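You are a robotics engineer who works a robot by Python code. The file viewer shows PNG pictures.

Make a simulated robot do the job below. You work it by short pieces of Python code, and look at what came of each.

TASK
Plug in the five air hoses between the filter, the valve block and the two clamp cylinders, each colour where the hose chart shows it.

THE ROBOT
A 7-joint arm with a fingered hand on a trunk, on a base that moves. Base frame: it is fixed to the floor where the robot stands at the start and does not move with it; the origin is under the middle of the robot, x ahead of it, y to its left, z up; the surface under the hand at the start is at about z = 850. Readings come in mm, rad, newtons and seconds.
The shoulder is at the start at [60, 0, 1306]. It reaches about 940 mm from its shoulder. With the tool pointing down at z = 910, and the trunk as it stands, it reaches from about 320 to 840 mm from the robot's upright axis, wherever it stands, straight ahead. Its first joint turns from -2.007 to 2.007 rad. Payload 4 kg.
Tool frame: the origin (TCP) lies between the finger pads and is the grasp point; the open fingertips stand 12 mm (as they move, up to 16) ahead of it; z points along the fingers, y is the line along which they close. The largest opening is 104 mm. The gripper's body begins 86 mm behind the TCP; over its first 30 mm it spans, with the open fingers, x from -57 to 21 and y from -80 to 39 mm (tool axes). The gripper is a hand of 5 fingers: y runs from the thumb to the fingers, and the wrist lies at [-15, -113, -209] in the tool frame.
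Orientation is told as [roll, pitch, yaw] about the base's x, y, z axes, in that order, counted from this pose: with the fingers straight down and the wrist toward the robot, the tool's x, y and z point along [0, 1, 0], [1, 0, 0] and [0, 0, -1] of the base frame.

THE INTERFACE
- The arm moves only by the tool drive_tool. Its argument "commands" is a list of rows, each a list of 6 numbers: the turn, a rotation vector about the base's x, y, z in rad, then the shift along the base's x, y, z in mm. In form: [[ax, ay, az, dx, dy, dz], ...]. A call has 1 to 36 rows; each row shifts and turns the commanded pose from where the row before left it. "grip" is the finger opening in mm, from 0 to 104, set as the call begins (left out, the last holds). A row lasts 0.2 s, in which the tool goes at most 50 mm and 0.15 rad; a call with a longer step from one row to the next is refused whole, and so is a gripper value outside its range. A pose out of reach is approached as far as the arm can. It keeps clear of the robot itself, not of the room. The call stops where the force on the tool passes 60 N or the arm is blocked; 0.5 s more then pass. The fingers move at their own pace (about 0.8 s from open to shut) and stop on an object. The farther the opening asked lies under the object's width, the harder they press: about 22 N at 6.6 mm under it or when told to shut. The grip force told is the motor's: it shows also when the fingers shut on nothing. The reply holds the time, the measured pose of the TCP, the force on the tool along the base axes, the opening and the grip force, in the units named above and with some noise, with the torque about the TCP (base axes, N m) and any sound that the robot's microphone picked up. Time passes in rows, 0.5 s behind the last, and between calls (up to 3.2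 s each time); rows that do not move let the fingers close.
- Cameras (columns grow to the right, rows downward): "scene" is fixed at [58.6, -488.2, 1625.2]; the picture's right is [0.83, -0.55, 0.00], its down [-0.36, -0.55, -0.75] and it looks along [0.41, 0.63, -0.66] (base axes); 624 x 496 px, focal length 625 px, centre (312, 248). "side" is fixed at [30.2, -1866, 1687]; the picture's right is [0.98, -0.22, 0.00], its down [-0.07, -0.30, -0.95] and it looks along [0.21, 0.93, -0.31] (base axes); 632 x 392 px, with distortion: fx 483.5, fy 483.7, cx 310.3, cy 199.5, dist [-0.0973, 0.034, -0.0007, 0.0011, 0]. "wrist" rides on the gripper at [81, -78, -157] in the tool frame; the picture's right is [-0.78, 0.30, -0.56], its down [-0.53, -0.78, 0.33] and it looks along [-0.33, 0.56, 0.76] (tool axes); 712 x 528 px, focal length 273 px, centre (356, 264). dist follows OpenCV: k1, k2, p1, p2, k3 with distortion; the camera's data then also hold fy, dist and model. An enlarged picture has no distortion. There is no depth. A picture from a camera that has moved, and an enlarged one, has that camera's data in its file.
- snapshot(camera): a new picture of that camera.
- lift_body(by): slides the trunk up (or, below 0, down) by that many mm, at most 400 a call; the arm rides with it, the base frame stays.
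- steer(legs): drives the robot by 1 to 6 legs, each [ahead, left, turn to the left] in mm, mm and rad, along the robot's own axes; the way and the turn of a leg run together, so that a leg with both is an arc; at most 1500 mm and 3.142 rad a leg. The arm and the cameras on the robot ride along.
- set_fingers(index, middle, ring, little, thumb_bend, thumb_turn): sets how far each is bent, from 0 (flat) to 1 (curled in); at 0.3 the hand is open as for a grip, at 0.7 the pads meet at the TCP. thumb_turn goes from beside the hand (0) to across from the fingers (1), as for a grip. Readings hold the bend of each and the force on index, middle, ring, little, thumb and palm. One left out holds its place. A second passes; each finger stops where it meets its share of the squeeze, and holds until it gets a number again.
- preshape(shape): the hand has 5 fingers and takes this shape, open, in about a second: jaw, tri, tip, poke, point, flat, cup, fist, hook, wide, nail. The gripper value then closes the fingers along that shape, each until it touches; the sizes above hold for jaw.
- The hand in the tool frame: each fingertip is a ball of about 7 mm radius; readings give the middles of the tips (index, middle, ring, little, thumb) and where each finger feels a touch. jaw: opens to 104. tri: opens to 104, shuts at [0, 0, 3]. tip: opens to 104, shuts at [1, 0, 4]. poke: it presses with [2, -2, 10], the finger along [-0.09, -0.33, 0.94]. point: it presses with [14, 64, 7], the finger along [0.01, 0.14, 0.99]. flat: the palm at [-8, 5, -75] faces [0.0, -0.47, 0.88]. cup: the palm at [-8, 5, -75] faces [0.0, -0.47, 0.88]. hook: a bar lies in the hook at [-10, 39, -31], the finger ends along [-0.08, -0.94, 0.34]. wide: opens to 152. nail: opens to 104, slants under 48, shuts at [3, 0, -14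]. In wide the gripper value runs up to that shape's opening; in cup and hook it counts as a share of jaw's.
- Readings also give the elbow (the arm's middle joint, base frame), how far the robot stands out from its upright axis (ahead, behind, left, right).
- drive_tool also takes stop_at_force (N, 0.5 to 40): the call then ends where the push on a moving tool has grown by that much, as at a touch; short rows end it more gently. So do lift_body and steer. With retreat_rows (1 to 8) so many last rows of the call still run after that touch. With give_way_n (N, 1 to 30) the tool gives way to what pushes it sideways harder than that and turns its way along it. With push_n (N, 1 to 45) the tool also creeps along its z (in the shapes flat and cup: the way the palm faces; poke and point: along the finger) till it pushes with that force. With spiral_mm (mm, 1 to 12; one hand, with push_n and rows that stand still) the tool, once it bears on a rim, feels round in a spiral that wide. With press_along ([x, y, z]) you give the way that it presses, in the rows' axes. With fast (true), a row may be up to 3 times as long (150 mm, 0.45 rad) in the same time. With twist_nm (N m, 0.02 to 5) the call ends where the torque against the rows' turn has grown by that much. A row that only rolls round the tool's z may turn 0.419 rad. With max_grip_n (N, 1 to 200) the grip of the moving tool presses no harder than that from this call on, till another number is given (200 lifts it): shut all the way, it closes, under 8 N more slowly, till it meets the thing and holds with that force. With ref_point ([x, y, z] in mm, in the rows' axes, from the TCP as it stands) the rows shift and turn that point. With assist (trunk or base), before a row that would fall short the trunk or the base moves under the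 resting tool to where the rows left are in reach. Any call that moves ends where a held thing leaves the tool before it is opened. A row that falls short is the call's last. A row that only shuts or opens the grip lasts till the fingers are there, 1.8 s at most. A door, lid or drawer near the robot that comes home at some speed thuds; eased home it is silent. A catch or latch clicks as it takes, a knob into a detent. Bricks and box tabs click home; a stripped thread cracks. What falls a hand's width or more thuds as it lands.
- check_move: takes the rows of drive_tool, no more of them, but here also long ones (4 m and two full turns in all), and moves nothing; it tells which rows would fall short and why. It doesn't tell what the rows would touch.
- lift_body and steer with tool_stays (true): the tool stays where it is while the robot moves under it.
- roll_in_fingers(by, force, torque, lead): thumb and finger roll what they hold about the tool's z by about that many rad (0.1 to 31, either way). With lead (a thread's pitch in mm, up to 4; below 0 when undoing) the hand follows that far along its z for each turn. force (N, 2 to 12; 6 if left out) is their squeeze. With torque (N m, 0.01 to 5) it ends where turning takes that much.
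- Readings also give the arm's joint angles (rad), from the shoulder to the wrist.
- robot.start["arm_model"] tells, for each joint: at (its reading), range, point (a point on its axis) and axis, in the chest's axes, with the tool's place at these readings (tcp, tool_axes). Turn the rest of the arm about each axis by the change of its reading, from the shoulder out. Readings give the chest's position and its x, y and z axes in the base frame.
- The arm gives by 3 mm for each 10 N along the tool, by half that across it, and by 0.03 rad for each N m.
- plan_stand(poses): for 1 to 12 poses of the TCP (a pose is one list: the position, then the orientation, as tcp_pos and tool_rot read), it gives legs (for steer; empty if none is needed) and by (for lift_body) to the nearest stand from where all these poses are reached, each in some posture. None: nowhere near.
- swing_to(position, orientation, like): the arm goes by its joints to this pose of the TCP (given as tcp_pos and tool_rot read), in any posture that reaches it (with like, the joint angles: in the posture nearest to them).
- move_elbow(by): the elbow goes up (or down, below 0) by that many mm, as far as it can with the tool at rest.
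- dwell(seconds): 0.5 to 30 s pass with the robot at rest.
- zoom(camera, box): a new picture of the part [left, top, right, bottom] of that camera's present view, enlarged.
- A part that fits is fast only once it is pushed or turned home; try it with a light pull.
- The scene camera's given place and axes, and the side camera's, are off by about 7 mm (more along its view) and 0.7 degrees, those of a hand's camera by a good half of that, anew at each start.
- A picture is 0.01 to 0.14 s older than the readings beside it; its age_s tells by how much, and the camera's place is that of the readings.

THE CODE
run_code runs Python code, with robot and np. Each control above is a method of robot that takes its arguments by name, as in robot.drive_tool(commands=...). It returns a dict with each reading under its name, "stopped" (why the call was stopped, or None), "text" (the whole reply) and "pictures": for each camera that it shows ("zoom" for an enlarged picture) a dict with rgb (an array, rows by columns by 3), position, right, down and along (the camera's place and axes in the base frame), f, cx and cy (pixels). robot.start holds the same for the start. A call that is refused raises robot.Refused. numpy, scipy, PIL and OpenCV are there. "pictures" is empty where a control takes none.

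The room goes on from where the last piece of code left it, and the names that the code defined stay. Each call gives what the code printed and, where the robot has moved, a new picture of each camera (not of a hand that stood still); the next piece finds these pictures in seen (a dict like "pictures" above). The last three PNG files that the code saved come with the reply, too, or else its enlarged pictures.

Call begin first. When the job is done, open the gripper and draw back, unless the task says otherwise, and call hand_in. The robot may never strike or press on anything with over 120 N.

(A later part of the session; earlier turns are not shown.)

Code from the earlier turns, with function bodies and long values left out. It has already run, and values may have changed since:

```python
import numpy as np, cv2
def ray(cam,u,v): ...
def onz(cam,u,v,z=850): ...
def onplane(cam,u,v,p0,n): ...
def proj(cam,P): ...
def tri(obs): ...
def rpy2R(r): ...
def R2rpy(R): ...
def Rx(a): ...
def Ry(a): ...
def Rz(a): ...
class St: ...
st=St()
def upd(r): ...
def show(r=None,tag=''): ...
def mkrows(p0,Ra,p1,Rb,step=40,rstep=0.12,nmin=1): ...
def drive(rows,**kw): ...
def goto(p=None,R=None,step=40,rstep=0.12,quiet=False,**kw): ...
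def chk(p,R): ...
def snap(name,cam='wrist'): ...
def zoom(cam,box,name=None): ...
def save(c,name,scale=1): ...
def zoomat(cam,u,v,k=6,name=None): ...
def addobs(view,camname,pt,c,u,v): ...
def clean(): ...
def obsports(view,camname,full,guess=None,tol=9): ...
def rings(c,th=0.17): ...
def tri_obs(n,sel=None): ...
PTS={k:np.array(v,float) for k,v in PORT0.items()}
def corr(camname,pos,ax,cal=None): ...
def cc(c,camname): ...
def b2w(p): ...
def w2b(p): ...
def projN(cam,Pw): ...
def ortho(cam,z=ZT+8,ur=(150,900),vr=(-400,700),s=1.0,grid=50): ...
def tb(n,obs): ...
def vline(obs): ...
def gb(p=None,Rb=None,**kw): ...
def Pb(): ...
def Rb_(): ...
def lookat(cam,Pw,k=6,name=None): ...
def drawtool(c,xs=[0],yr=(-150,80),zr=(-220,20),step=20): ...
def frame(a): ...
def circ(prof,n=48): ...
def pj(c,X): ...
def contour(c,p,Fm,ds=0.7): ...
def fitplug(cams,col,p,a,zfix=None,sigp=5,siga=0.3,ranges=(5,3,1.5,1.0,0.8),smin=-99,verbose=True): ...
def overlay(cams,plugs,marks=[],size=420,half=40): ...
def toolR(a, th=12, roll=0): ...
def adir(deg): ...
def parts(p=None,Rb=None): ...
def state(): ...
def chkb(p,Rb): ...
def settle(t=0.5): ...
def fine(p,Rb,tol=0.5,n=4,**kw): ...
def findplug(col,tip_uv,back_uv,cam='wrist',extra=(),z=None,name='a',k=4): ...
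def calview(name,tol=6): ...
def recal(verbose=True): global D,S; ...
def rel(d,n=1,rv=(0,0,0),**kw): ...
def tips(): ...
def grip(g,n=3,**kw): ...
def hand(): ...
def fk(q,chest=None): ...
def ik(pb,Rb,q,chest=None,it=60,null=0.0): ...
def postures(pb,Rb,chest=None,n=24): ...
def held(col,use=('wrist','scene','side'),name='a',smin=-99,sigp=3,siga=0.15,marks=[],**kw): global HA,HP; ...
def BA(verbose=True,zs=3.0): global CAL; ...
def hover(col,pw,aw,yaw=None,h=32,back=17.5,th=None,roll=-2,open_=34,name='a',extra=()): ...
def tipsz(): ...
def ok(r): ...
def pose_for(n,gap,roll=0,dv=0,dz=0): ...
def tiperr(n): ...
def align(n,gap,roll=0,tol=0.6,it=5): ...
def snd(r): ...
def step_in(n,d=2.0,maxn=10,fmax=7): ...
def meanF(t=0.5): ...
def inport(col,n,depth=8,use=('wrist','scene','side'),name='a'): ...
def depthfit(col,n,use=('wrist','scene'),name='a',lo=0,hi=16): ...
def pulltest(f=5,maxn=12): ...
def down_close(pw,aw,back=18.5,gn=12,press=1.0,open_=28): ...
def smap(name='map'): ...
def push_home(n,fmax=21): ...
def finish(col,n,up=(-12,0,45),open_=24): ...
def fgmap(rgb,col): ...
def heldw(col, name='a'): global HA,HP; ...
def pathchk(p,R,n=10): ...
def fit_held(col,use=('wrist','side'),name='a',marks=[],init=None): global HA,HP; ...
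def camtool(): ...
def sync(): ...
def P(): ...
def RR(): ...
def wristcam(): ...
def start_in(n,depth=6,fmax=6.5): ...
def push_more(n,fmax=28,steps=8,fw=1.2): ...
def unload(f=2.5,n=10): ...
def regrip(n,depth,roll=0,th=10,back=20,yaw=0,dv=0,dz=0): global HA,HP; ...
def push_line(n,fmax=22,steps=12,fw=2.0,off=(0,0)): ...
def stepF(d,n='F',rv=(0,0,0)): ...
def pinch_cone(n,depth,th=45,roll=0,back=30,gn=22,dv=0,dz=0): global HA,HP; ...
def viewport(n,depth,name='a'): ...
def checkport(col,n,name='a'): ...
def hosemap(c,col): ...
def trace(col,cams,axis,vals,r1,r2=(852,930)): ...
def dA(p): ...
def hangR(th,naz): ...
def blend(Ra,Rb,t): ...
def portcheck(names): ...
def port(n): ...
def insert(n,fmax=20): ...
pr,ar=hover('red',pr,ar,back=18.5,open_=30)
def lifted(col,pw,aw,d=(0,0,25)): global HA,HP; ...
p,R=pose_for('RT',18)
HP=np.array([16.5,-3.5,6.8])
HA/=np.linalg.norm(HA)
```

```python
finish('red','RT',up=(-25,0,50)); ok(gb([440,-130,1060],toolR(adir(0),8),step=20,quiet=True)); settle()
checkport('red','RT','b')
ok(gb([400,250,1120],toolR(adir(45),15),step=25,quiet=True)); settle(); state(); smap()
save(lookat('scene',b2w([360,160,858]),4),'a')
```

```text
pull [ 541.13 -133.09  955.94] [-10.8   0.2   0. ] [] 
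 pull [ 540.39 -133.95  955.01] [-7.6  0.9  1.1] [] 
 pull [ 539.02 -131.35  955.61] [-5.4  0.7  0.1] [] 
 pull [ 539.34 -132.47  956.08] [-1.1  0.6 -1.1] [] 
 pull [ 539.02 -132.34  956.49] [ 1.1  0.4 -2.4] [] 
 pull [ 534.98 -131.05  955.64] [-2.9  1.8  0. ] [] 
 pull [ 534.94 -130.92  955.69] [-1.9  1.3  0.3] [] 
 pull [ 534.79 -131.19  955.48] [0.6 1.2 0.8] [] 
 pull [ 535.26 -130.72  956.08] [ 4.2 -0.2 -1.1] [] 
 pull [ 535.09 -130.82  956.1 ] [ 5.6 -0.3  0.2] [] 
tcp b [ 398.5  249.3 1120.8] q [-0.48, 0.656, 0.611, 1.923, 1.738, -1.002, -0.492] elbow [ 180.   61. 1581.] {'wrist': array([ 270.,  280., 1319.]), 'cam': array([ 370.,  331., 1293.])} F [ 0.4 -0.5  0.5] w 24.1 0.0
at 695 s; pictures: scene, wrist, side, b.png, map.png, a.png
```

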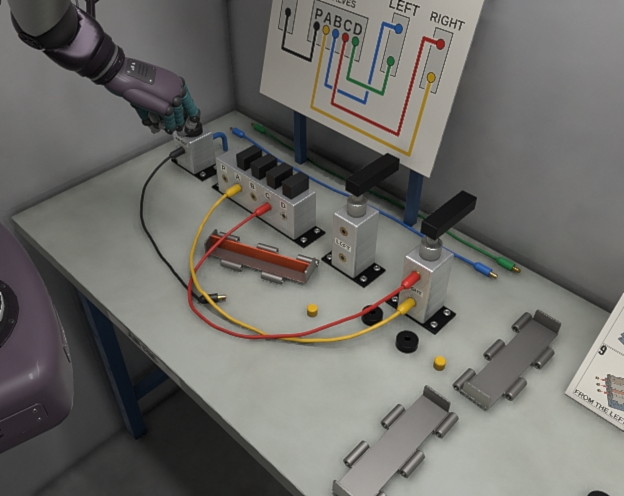

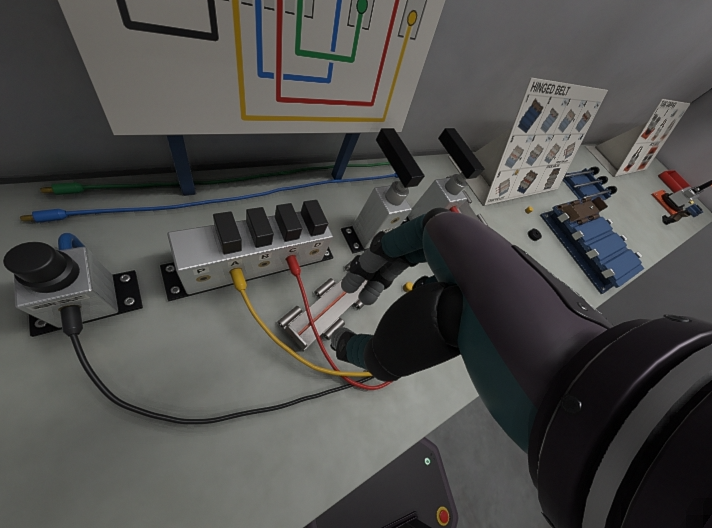

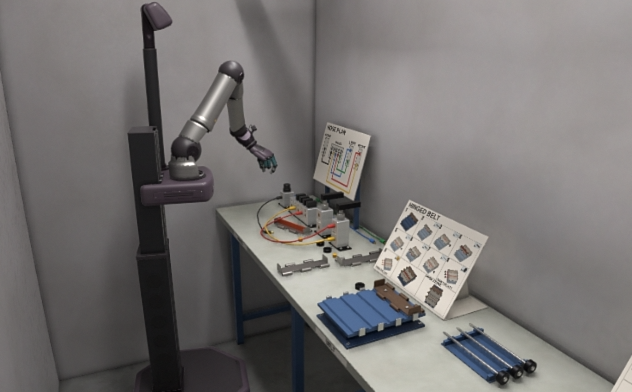

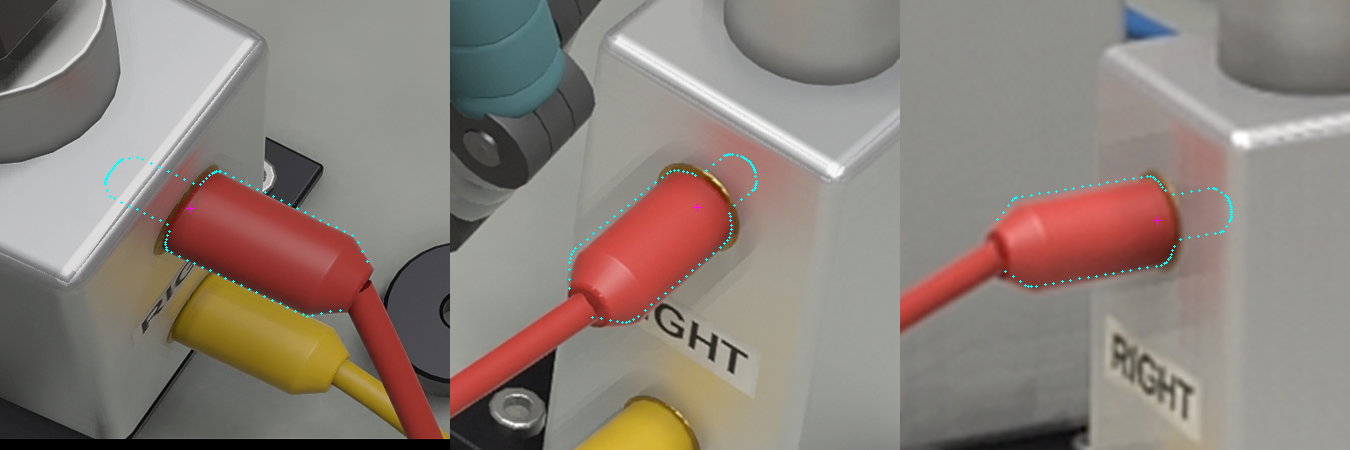

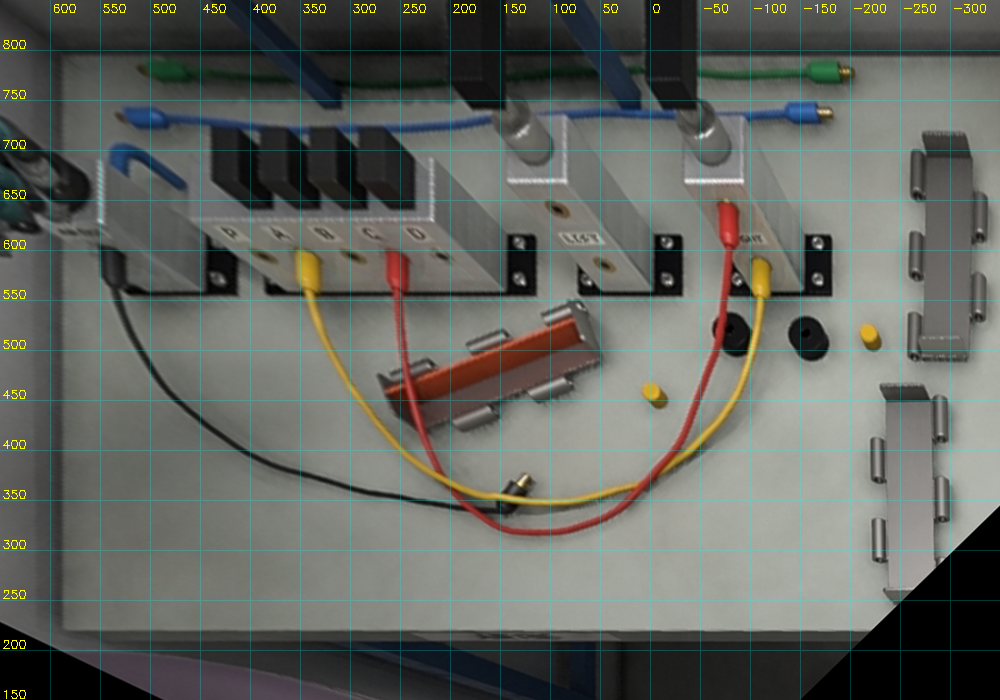

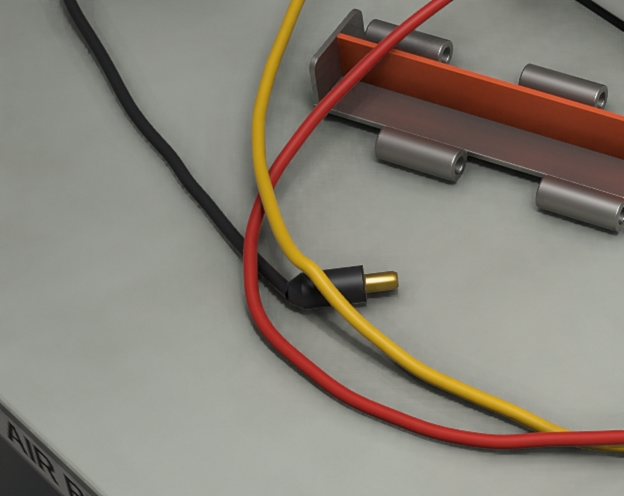

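```python
cams=[lookat('wrist',b2w([385,360,853]),2.5),lookat('scene',b2w([385,360,853]),4)]
cur=trace('black',cams,1,[260,300,340,380,410],(320,460),(850,900))
grip(0,3,max_grip_n=2)
R=toolR(adir(90),0,0); p=np.array([415,352,900.])
pathchk(p,R); ok(gb(p+[0,0,60],R,step=25,quiet=True)); ok(gb(p,R,step=10,quiet=True,stop_at_force=4)); state(); hand()
save(lookat('scene',P()+[0,0,-30],5),'a')
```

```text
[355.5 260.  851.5] 3.8
[361.5 300.  858.5] 5.5
[372.5 340.  858.5] 6.2
[385.5 380.  864. ] 5.9
[401.5 410.  858.5] 8.1
max wrist [ 302.  337. 1319.] max cam [ 370.  433. 1293.] min z 1109.0 1057.0 every row is in reach
tcp b [411.6 351.9 898.2] q [-0.686, 1.26, 0.44, 1.56, 1.182, -0.761, -0.82] elbow [ 276.  153. 1412.] {'wrist': array([ 298.,  336., 1107.]), 'cam': array([ 333.,  432., 1055.])} F [ 0.5 -0.3  0.4] w 0.0 2.5
w 0.0 g 2.5 ff [0.1, 0.0, 0.0, 0.0, 0.1, 0.1] tips [[9.5, 4.4, 3.6], [-8.3, 3.4, 3.7], [0.2, -6.1, 2.4]] touch None []
at 702 s; pictures: scene, wrist, side, a.png
```

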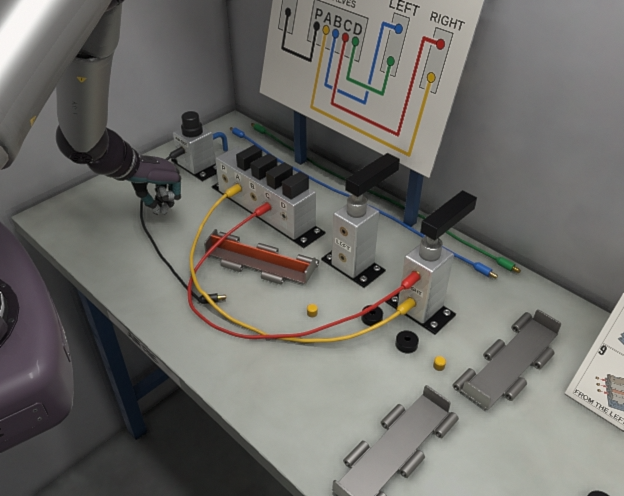

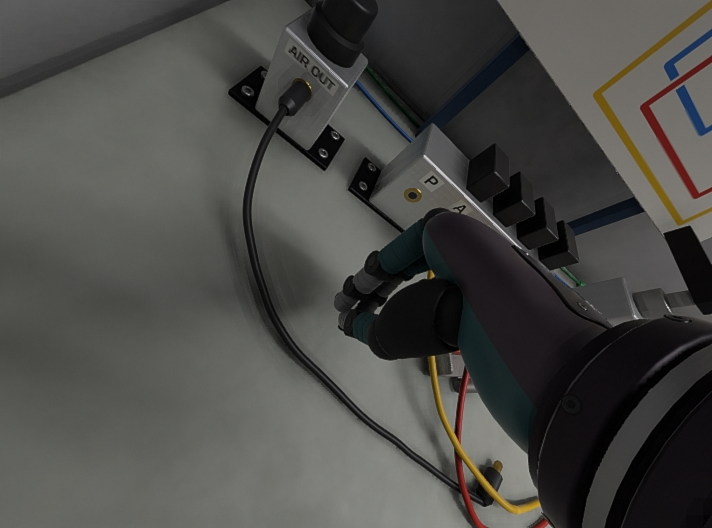

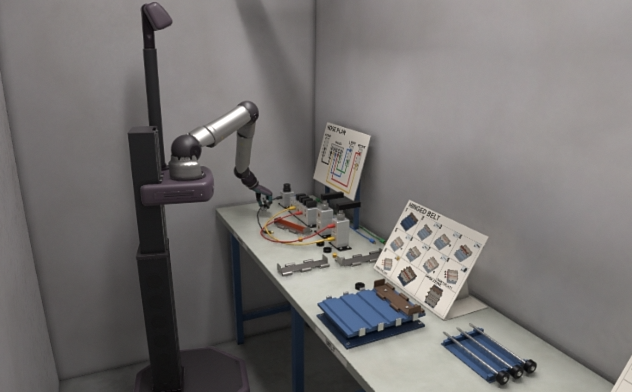

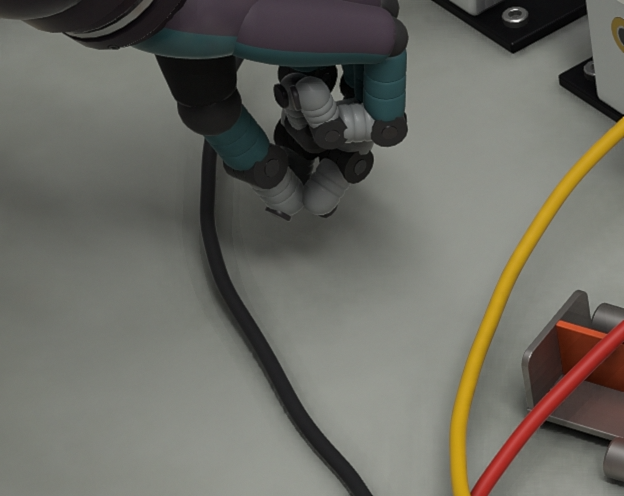

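```python
ok(gb([372,352,905],R,step=10,quiet=True,grip=50)); ok(gb([372,352,872],R,step=8,quiet=True,stop_at_force=3))
r=rel([0,0,-14],12,stop_at_force=2.5); print(r['stopped'],Pb(),tipsz(),r['finger forces'])
rel([0,0,1.2]); z0=Pb()[2]; print(Pb(),tipsz(),meanF())
for p in [[340,370],[310,410]]:
    r=gb([p[0],p[1],z0],R,step=5,quiet=True,stop_at_force=4); print(r['stopped'],Pb(),tipsz())
    if r['stopped']: break
smap()
```

```text
stopped in row 12: the force on the tool changed by as much as was asked; the commanded pose now lies on the row's line, as far along as the tool got [375.15 350.83 861.49] [857.2 857.5 859.2] [0.4, 0.2, 0.0, 0.1, 0.0, 0.0]
[374.61 349.53 862.71] [858.4 858.3 860.5] [0.41 0.1  0.01]
None [339.18 370.74 861.48] [857.9 857.2 859. ]
None [310.13 408.51 863.9 ] [859.8 859.4 861.7]
at 715 s; pictures: scene, wrist, side, map.png
```

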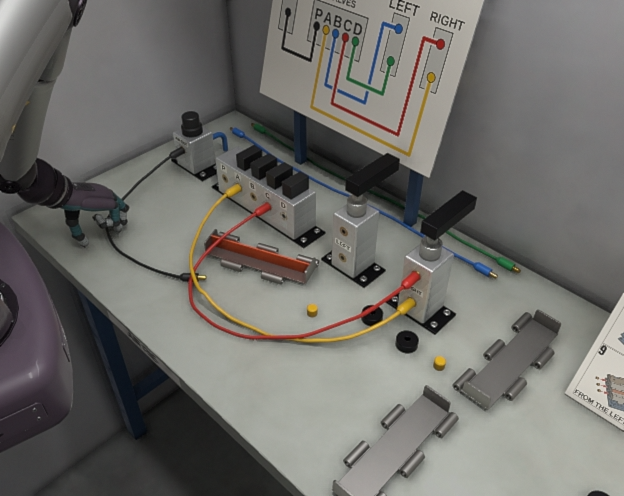

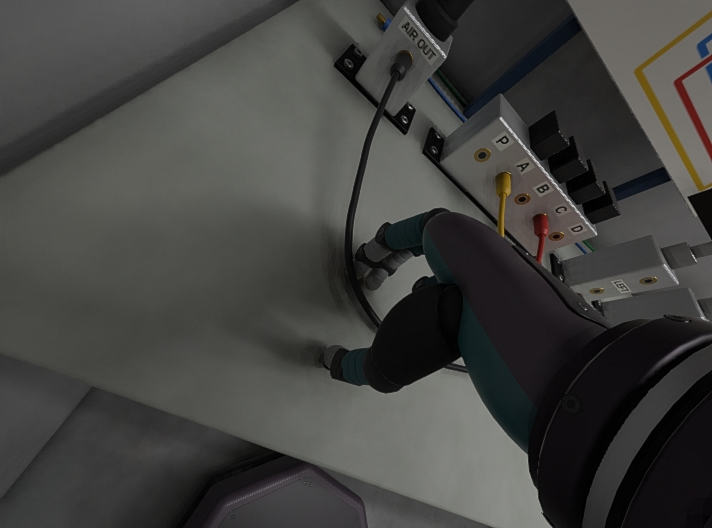

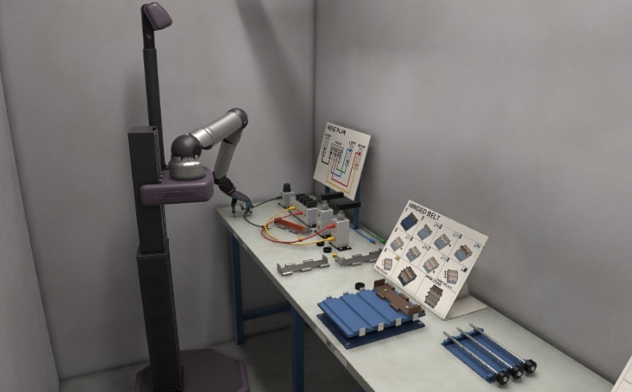

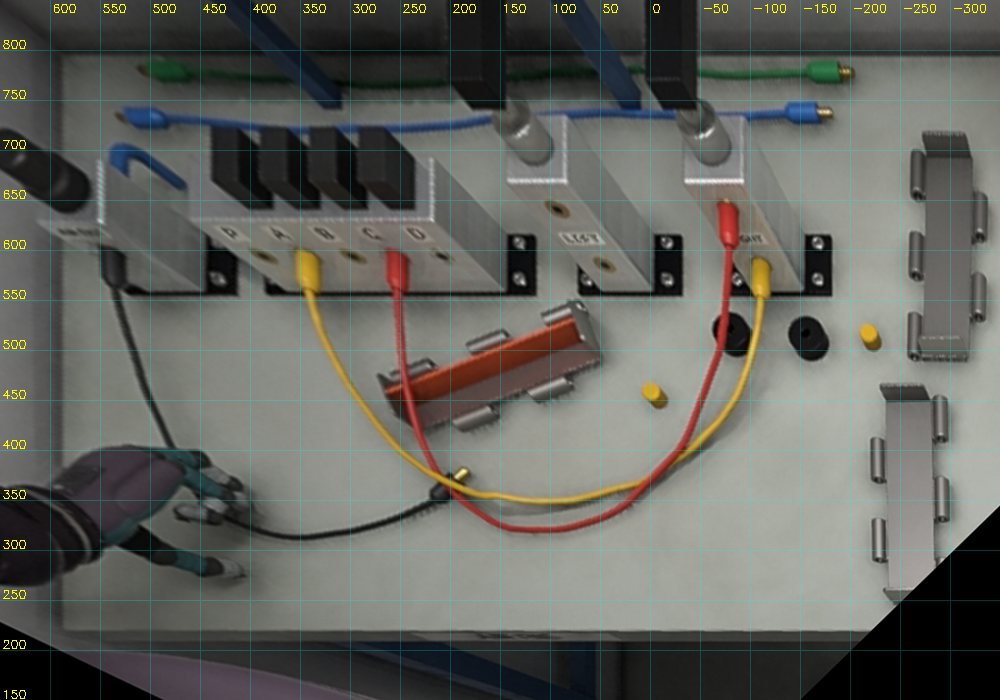

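```python
r=gb([288,478,862.5],R,step=5,quiet=True,stop_at_force=4); print(r['stopped'],Pb(),tipsz()); state()
smap('a')
ok(gb([305,470,863.5],R,step=4,quiet=True,stop_at_force=4)); ok(gb([312,465,930],R,step=8,quiet=True,stop_at_force=4)); ok(gb([330,400,1020],toolR(adir(60),8),step=20,quiet=True)); settle(1); smap()
```

```text
None [287.74 478.78 861.36] [856.4 856.9 859.1]
tcp b [287.7 478.8 861.4] q [-1.007, 1.438, 0.562, 1.346, 1.333, -0.995, -0.794] elbow [ 220.  250. 1352.] {'wrist': array([ 175.,  464., 1070.]), 'cam': array([ 210.,  560., 1018.])} F [1.1 0.6 0.5] w 50.3 0.0
at 727 s; pictures: scene, wrist, side, a.png, map.png
```

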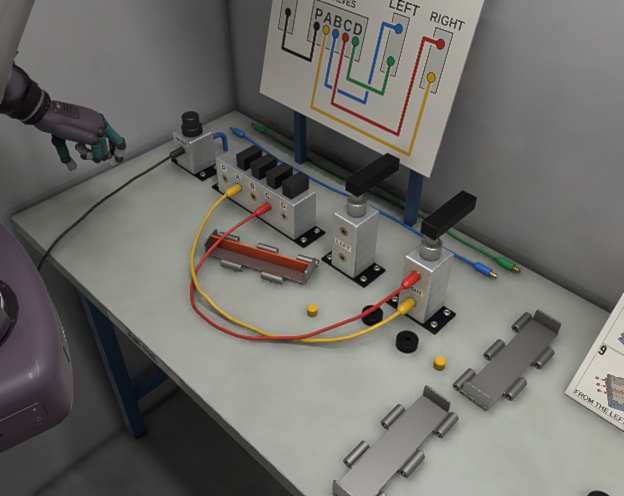

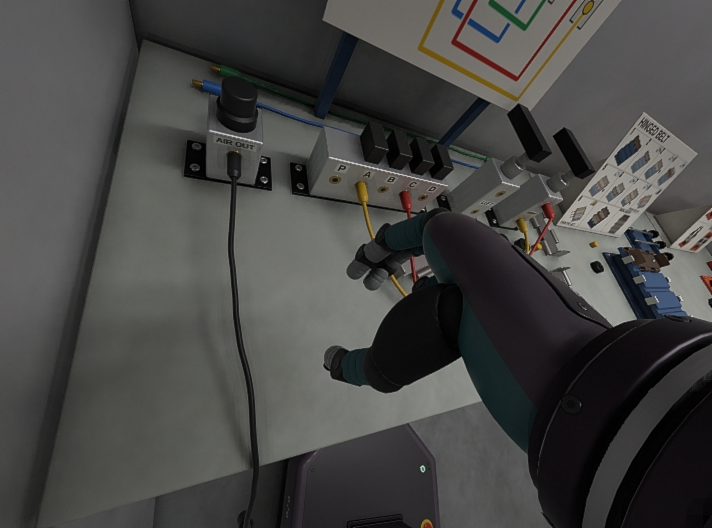

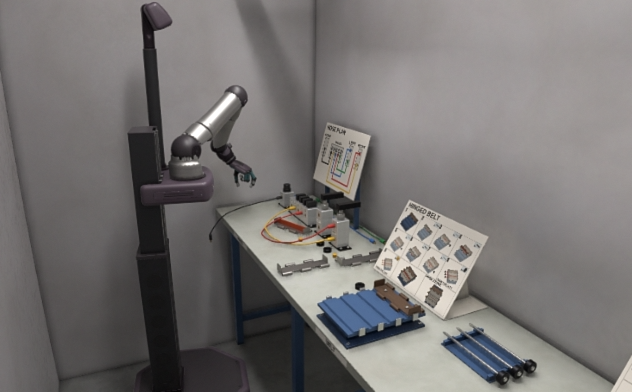

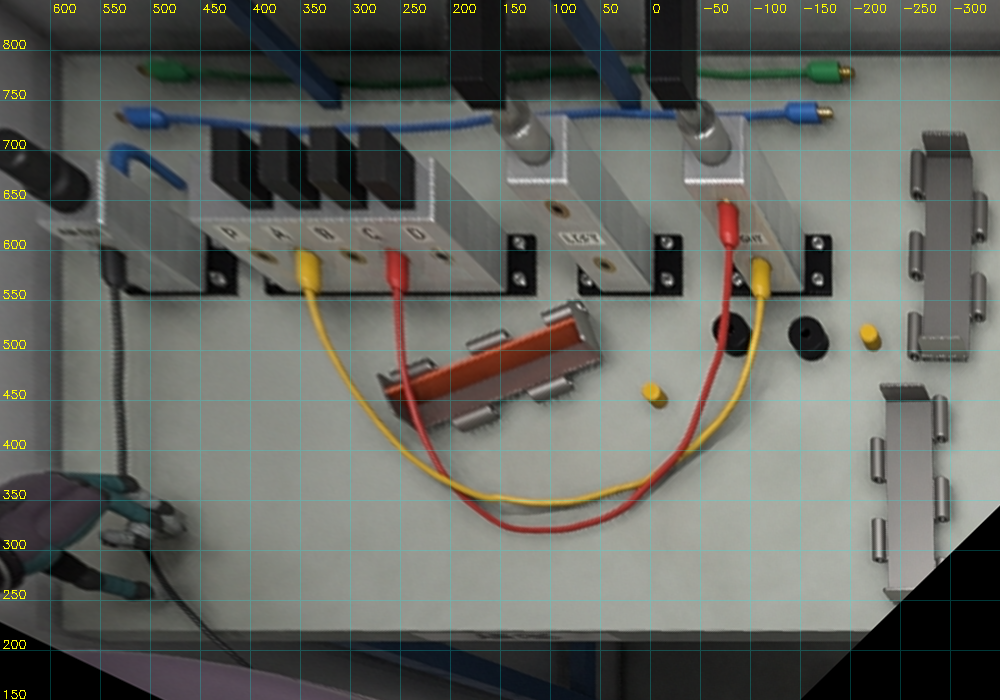

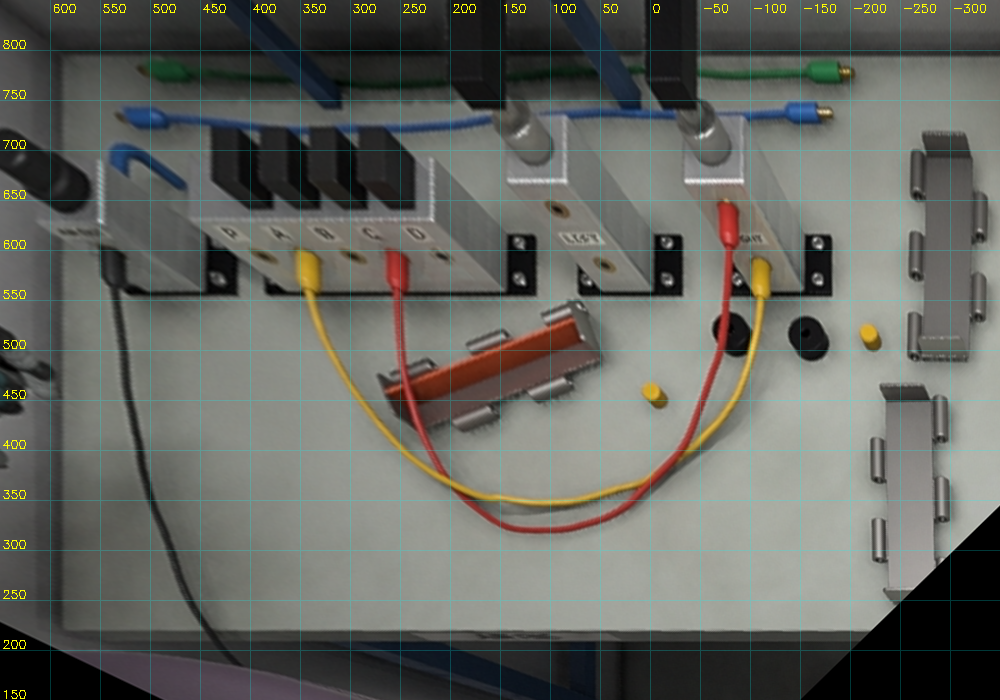

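```python
ok(gb([230,340,1030],toolR(adir(75),5),step=20,quiet=True)); settle(3); state()
cw=cc(snap('tmp','wrist'),'wrist')
cs=cc(zoom('side',[190,205,250,262]),'side'); save(cs,'b')
save(cw,'a')
```

```text
tcp b [ 228.1  340.1 1031.8] q [-0.796, 0.892, 0.721, 2.059, 1.497, -1.121, -0.393] elbow [ 204.  155. 1523.] {'wrist': array([ 110.,  336., 1239.]), 'cam': array([ 170.,  424., 1196.])} F [-0.6 -0.1  0.5] w 50.0 0.2
at 733 s; pictures: scene, wrist, side, b.png, a.png
```

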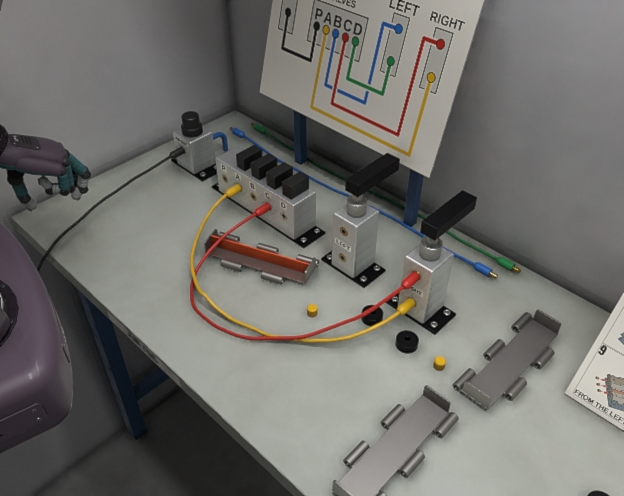

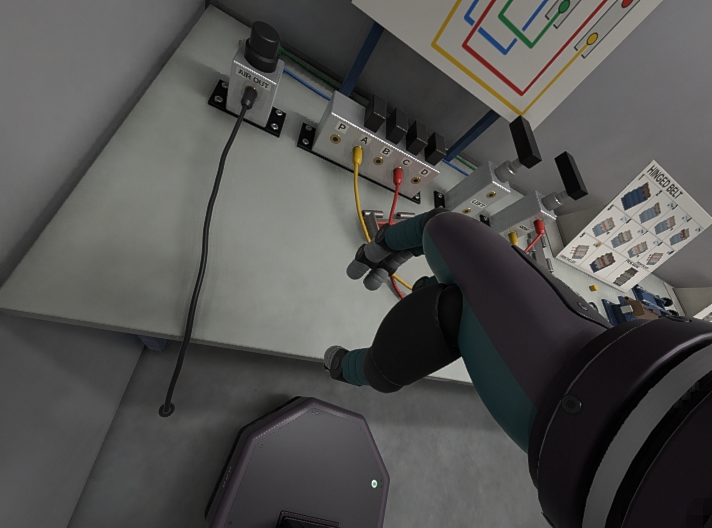

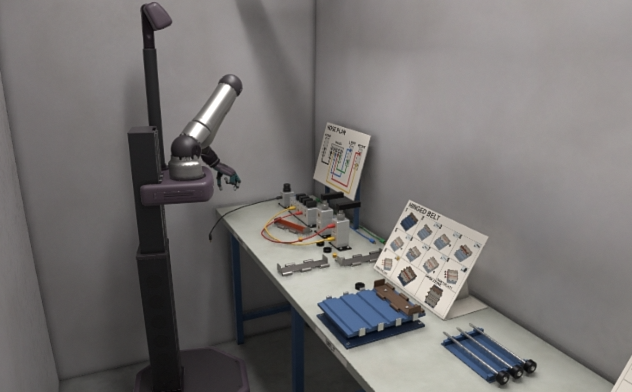

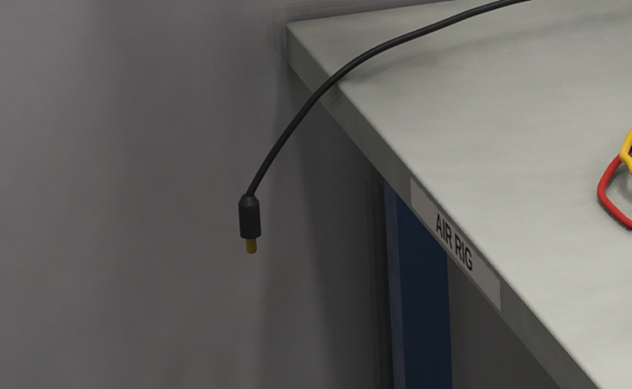

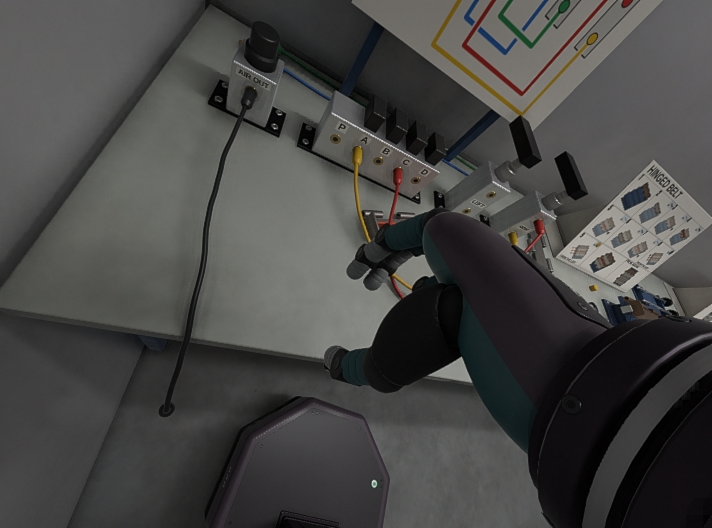

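```python
pk,e=tri([(cw,166.5,410),(cs,250.5,236)]); print(w2b(pk),e)
ak=np.array([0,0,-1.])
cams=[lookat('wrist',pk,6),lookat('side',pk)]
pk,ak=fitplug(cams,'black',pk,ak,sigp=5,ranges=(4,3,1.5,1)); save(overlay(cams,[(pk,ak)],size=450),'a')
g=w2b(pk)+[0,0,18.5]
for dx,dz in [(0,0),(0,-200),(-100,-200),(-100,-300)]:
    ch=(np.array(st.r['chest position'])+[dx,0,dz],np.eye(3))
    for th,naz in [(8,140),(8,180),(8,220),(8,270)]:
        R=hangR(th,naz); print(dx,dz,th,naz,parts(g,R)); postures(g,R,ch,n=8)
```

```text
[149.41 443.38 737.73] [0.5, 0.5]
black bench p [149.88 442.53 738.68] axis [-0.01  0.   -1.  ] n [58, 157] med 0.11
0 0 8 140 {'wrist': array([-80., 488., 801.]), 'cam': array([-28., 490., 699.])}
  q [-1.8   2.43  2.19  0.18  2.64  1.69  0.86] elbow [ -25.  236. 1038.] margin 0.15
  q [-1.86  2.29  0.36  0.18 -1.76  1.62  0.99] elbow [ -41.  270. 1073.] margin 0.1
  q [-1.81  2.32  0.82  0.18  0.89 -1.66 -2.17] elbow [ -28.  265. 1066.] margin 0.15
0 0 8 180 {'wrist': array([-55., 330., 801.]), 'cam': array([-17., 365., 699.])}
  q [-0.86  2.55  1.1   1.1   2.4   1.58  0.74] elbow [ 135.  125. 1013.] margin 0.16
  q [-1.73  2.03  0.16  1.1  -2.34  1.56  1.55] elbow [  -5.  320. 1148.] margin 0.22
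  q [-1.42  2.12  0.48  1.1   0.32 -1.71 -1.83] elbow [  83.  286. 1120.] margin 0.3
0 0 8 220 {'wrist': array([ 66., 224., 801.]), 'cam': array([ 72., 276., 699.])}
  q [-0.44  2.31  0.6   1.32  1.91  1.14  1.  ] elbow [ 230.   67. 1068.] margin 0.4
  q [-0.7   2.19  0.46  1.32 -0.97 -1.35 -2.03] elbow [ 229.  141. 1099.] margin 0.51
  q [-1.83  2.1  -0.29  1.32 -2.77  1.64  2.  ] elbow [ -36.  308. 1125.] margin 0.1
0 0 8 270 {'wrist': array([263., 238., 801.]), 'cam': array([228., 276., 699.])}
  q [-0.6   2.08  0.37  0.96  1.06  1.2   1.87] elbow [ 261.  123. 1132.] margin 0.62
  q [-0.76  2.04  0.17  0.96 -1.79 -1.34 -1.32] elbow [ 244.  170. 1144.] margin 0.66
0 -200 8 140 {'wrist': array([-80., 488., 801.]), 'cam': array([-28., 490., 699.])}
  q [-1.72  1.54  0.27  1.24 -1.63  1.72  1.28] elbow [   1.  356. 1116.] margin 0.24
  q [-1.69  1.54  0.32  1.24  1.46 -1.75 -1.86] elbow [  11.  356. 1112.] margin 0.26
0 -200 8 180 {'wrist': array([-55., 330., 801.]), 'cam': array([-17., 365., 699.])}
  q [-0.54  2.46  1.17  1.77  2.31  1.68  0.18] elbow [187.  78. 831.] margin 0.24
  q [-1.68  1.46  0.2   1.77 -2.29  1.66  1.59] elbow [  14.  353. 1143.] margin 0.28
  q [-1.59  1.48  0.28  1.77  0.76 -1.73 -1.62] elbow [  46.  349. 1136.] margin 0.28
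  q [-1.01  1.84  0.81  1.77 -0.01 -1.99 -2.27] elbow [ 214.  249. 1010.] margin 0.02
0 -200 8 220 {'wrist': array([ 66., 224., 801.]), 'cam': array([ 72., 276., 699.])}
  q [-0.14  2.07  0.77  1.99  2.15  0.97  0.48] elbow [284. -15. 934.] margin 0.63
  q [-0.62  1.72  0.54  1.99 -0.75 -1.42 -2.26] elbow [ 296.  145. 1053.] margin 0.59
0 -200 8 270 {'wrist': array([263., 238., 801.]), 'cam': array([228., 276., 699.])}
  q [-0.47  1.53  0.45  1.65  1.16  1.03  1.8 ] elbow [ 317.   96. 1117.] margin 0.97
  q [-0.6   1.48  0.3   1.65 -1.83 -1.17 -1.4 ] elbow [ 301.  140. 1135.] margin 0.84
-100 -200 8 140 {'wrist': array([-80., 488., 801.]), 'cam': array([-28., 490., 699.])}
  q [-0.91  2.54  1.86  1.33  2.28  1.94  0.17] elbow [ 33. 156. 815.] margin 0.07
  q [-1.58  1.5   0.15  1.33 -1.71  1.57  1.32] elbow [ -51.  370. 1130.] margin 0.37
  q [-1.54  1.5   0.21  1.33  1.38 -1.61 -1.83] elbow [ -37.  368. 1127.] margin 0.4
-100 -200 8 180 {'wrist': array([-55., 330., 801.]), 'cam': array([-17., 365., 699.])}
  q [-0.24  2.36  1.08  1.81  2.34  1.46  0.23] elbow [126.  35. 854.] margin 0.34
  q [-1.59  1.44 -0.02  1.82 -2.42  1.53  1.74] elbow [ -53.  369. 1149.] margin 0.37
  q [-1.43  1.45  0.13  1.81  0.59 -1.63 -1.53] elbow [   1.  354. 1146.] margin 0.37
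  q [-0.91  1.65  0.59  1.81  0.06 -1.81 -2.06] elbow [ 148.  252. 1075.] margin 0.19
-100 -200 8 220 {'wrist': array([ 66., 224., 801.]), 'cam': array([ 72., 276., 699.])}
  q [-0.    1.91  0.77  1.91  2.01  0.79  0.77] elbow [203. -39. 986.] margin 0.74
  q [ 0.79  2.64  0.91  1.91 -2.36  0.14 -1.88] elbow [ -29. -113.  796.] margin 0.06
  q [-0.4   1.62  0.5   1.91 -0.94 -1.21 -2.08] elbow [ 224.   94. 1085.] margin 0.74
  q [ 0.7   2.58  0.94  1.91  0.23 -0.1   1.87] elbow [  -4. -119.  807.] margin 0.13
  q [-1.85  1.75 -0.64  1.91 -2.86  1.77  2.42] elbow [-144.  371. 1039.] margin 0.0
-100 -200 8 270 {'wrist': array([263., 238., 801.]), 'cam': array([228., 276., 699.])}
  q [-0.39  1.53  0.4   1.42  0.99  1.2   2.03] elbow [ 224.   92. 1117.] margin 0.81
  q [-0.54  1.48  0.21  1.42 -1.95 -1.34 -1.19] elbow [ 210.  142. 1134.] margin 0.67
-100 -300 8 140 {'wrist': array([-80., 488., 801.]), 'cam': array([-28., 490., 699.])}
  q [-0.94  2.51  2.02  1.54  2.18  1.98 -0.12] elbow [ 35. 167. 721.] margin 0.03
  q [-1.56  1.23  0.18  1.54 -1.69  1.58  1.26] elbow [ -48.  350. 1121.] margin 0.39
  q [-1.53  1.23  0.22  1.54  1.42 -1.61 -1.89] elbow [ -38.  348. 1119.] margin 0.4
-100 -300 8 180 {'wrist': array([-55., 330., 801.]), 'cam': array([-17., 365., 699.])}
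  q [-0.24  2.34  1.27  2.03  2.45  1.5  -0.05] elbow [131.  36. 759.] margin 0.36
  q [-1.52  1.14  0.06  2.03 -2.46  1.51  1.63] elbow [ -36.  335. 1151.] margin 0.4
  q [-1.39  1.15  0.18  2.03  0.61 -1.58 -1.6 ] elbow [   4.  323. 1146.] margin 0.42
-100 -300 8 220 {'wrist': array([ 66., 224., 801.]), 'cam': array([ 72., 276., 699.])}
  q [-0.1   1.57  0.81  2.14  2.29  0.92  0.8 ] elbow [ 228.  -10. 1005.] margin 0.51
  q [ 0.63  2.6   1.14  2.14 -2.71  0.4  -1.41] elbow [   2. -106.  704.] margin 0.11
  q [-0.45  1.29  0.52  2.14 -0.77 -1.24 -2.01] elbow [ 208.  108. 1099.] margin 0.51
  q [ 0.5   2.43  1.15  2.14  0.07 -0.35  2.23] elbow [  54. -120.  738.] margin 0.28
-100 -300 8 270 {'wrist': array([263., 238., 801.]), 'cam': array([228., 276., 699.])}
  q [-0.37  1.26  0.44  1.63  1.05  1.2   2.09] elbow [ 210.   80. 1109.] margin 0.81
  q [ 0.22  2.3   1.64  1.63 -0.89  1.09 -2.9 ] elbow [119. -80. 771.] margin 0.1
  q [-0.48  1.22  0.29  1.63 -1.97 -1.3  -1.1 ] elbow [ 198.  116. 1123.] margin 0.7
at 733 s; pictures: a.png
```

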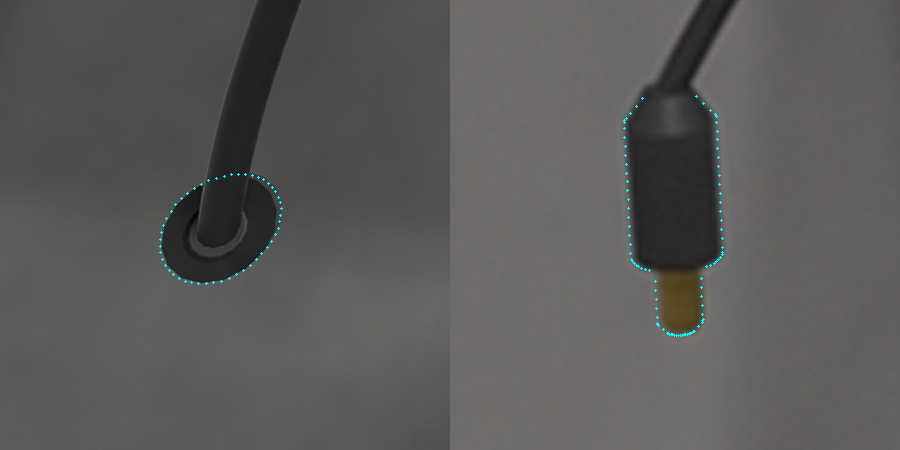

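```python
import inspect
print(state())
a=robot.snapshot(camera='scene'); b=robot.snapshot(camera='side')
from PIL import Image
Image.fromarray(a['pictures']['scene']['rgb']).save('s1.png'); Image.fromarray(b['pictures']['side']['rgb']).save('s2.png')
```

```text
tcp b [ 228.1  340.1 1031.8] q [-0.796, 0.892, 0.721, 2.059, 1.497, -1.121, -0.393] elbow [ 204.  155. 1523.] {'wrist': array([ 110.,  336., 1239.]), 'cam': array([ 170.,  424., 1196.])} F [-0.6 -0.1  0.5] w 50.0 0.2
None
at 733 s; pictures: s1.png, s2.png
```

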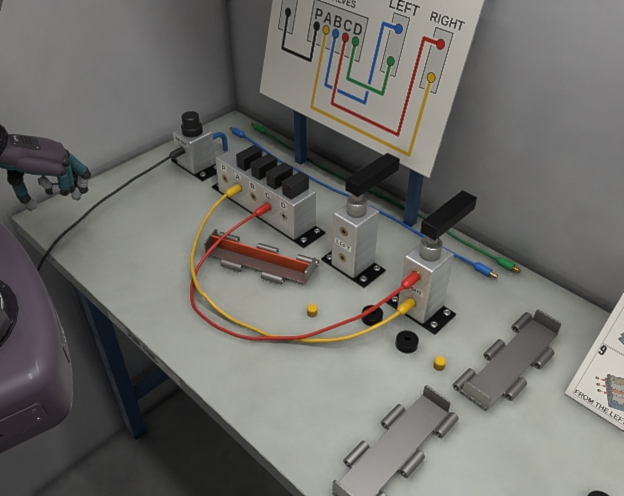

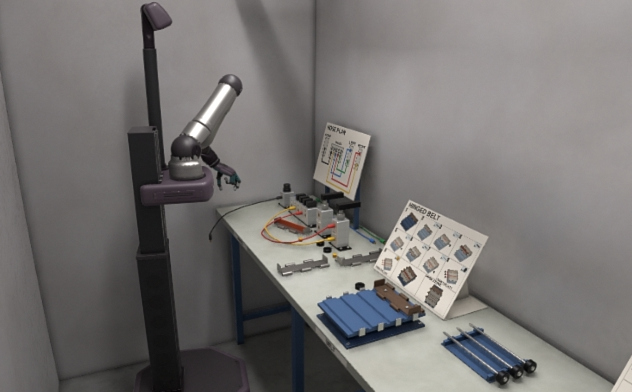

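```python
r=upd(robot.steer(legs=[[-100,0,0]])); print(r['stopped'],r['robot x, y, heading']); state()
ok(gb([110,330,1040],toolR(adir(100),5),step=25,quiet=True)); state()
r=upd(robot.lift_body(by=-200)); print(r['stopped']); state()
g=w2b(pk)+[0,0,18.5]
for naz in (150,165,180):
    R=hangR(8,naz); print(naz, parts(g,R), chkb(g-70*R[:,2],R))
    pathchk(g-90*R[:,2],R)
```

```text
None [-179.3, 1.6, -0.002]
tcp b [ 131.1  363.3 1030.1] q [-0.796, 0.892, 0.721, 2.059, 1.497, -1.121, -0.393] elbow [ 111.  176. 1524.] {'wrist': array([  13.,  359., 1237.]), 'cam': array([  73.,  447., 1194.])} F [-0.8 -0.5  0.1] w 50.0 0.1
tcp b [ 109.3  328.6 1041.2] q [-0.674, 0.763, 0.714, 2.313, 1.133, -0.916, -0.478] elbow [  99.  132. 1554.] {'wrist': array([   5.,  276., 1248.]), 'cam': array([  21.,  381., 1205.])} F [-0.2 -0.1  0.1] w 50.0 0.0
None
tcp b [109.2 328.9 841.5] q [-0.67, 0.763, 0.717, 2.313, 1.134, -0.918, -0.478] elbow [ 100.  131. 1356.] {'wrist': array([   4.,  276., 1049.]), 'cam': array([  21.,  381., 1005.])} F [-0.6 -0.2 -0.1] w 50.0 0.1
150 {'wrist': array([-84., 447., 801.]), 'cam': array([-34., 458., 699.])} every row is in reach
max wrist [   4.  492. 1049.] max cam [  21.  507. 1005.] min z 814.0 711.0 every row is in reach
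165 {'wrist': array([-77., 386., 801.]), 'cam': array([-31., 410., 699.])} every row is in reach
max wrist [   4.  410. 1049.] max cam [  21.  456. 1005.] min z 814.0 711.0 every row is in reach
180 {'wrist': array([-55., 330., 801.]), 'cam': array([-17., 365., 699.])} every row is in reach
max wrist [   4.  344. 1049.] max cam [  21.  418. 1005.] min z 814.0 711.0 every row is in reach
at 740 s; pictures: scene, wrist, side
```

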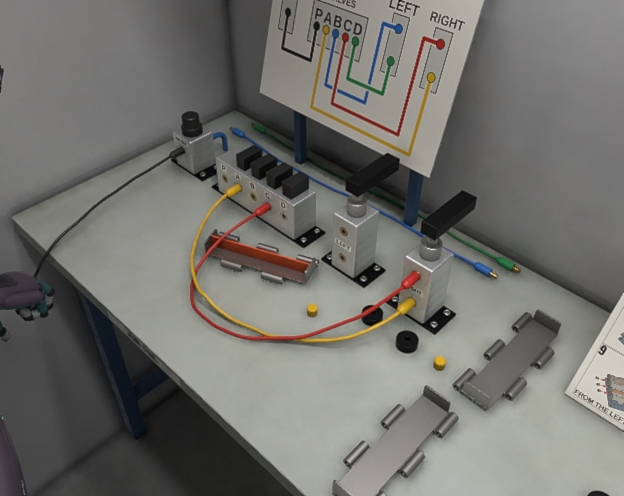

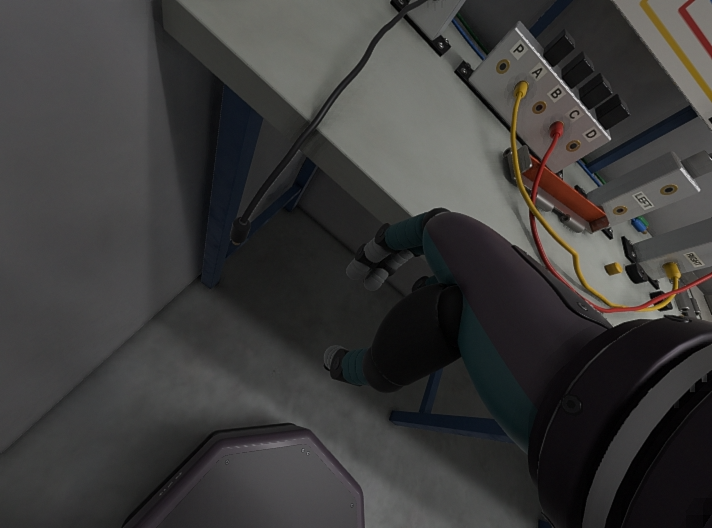

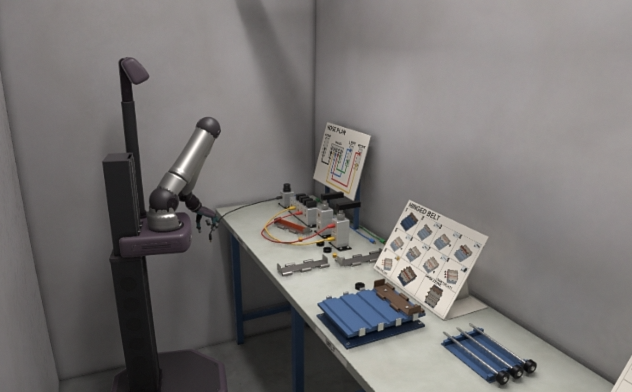

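```python
cA=lookat('wrist',pk,5); cS=lookat('side',pk)
R=hangR(8,172); g=w2b(pk)+[0,0,18.5]
ok(gb([60,370,810],blend(Rb_(),R,0.5),step=20,quiet=True,stop_at_force=8)); state()
ok(gb(g-90*R[:,2],R,step=20,quiet=True,grip=40,stop_at_force=8)); settle(); state()
cB=lookat('wrist',pk,4); cC=lookat('scene',pk); cS=lookat('side',pk)
save(overlay([cA,cB,cC,cS],[(pk,ak)],[],size=400,half=45),'a')
```

```text
tcp b [ 60.6 368.5 810.6] q [-1.335, 1.091, 0.511, 2.098, 1.21, -1.515, -0.923] elbow [  14.  304. 1267.] {'wrist': array([-131.,  340.,  949.]), 'cam': array([-121.,  412.,  861.])} F [-0.1 -0.3  0. ] w 50.0 0.0
tcp b [ 62.1 454.3 770.1] q [-1.695, 1.414, 0.202, 1.742, 1.009, -1.634, -1.585] elbow [ -90.  368. 1160.] {'wrist': array([-157.,  372.,  814.]), 'cam': array([-114.,  401.,  712.])} F [ 0.2 -0.  -0.4] w 38.9 0.1
at 749 s; pictures: scene, wrist, side, a.png
```

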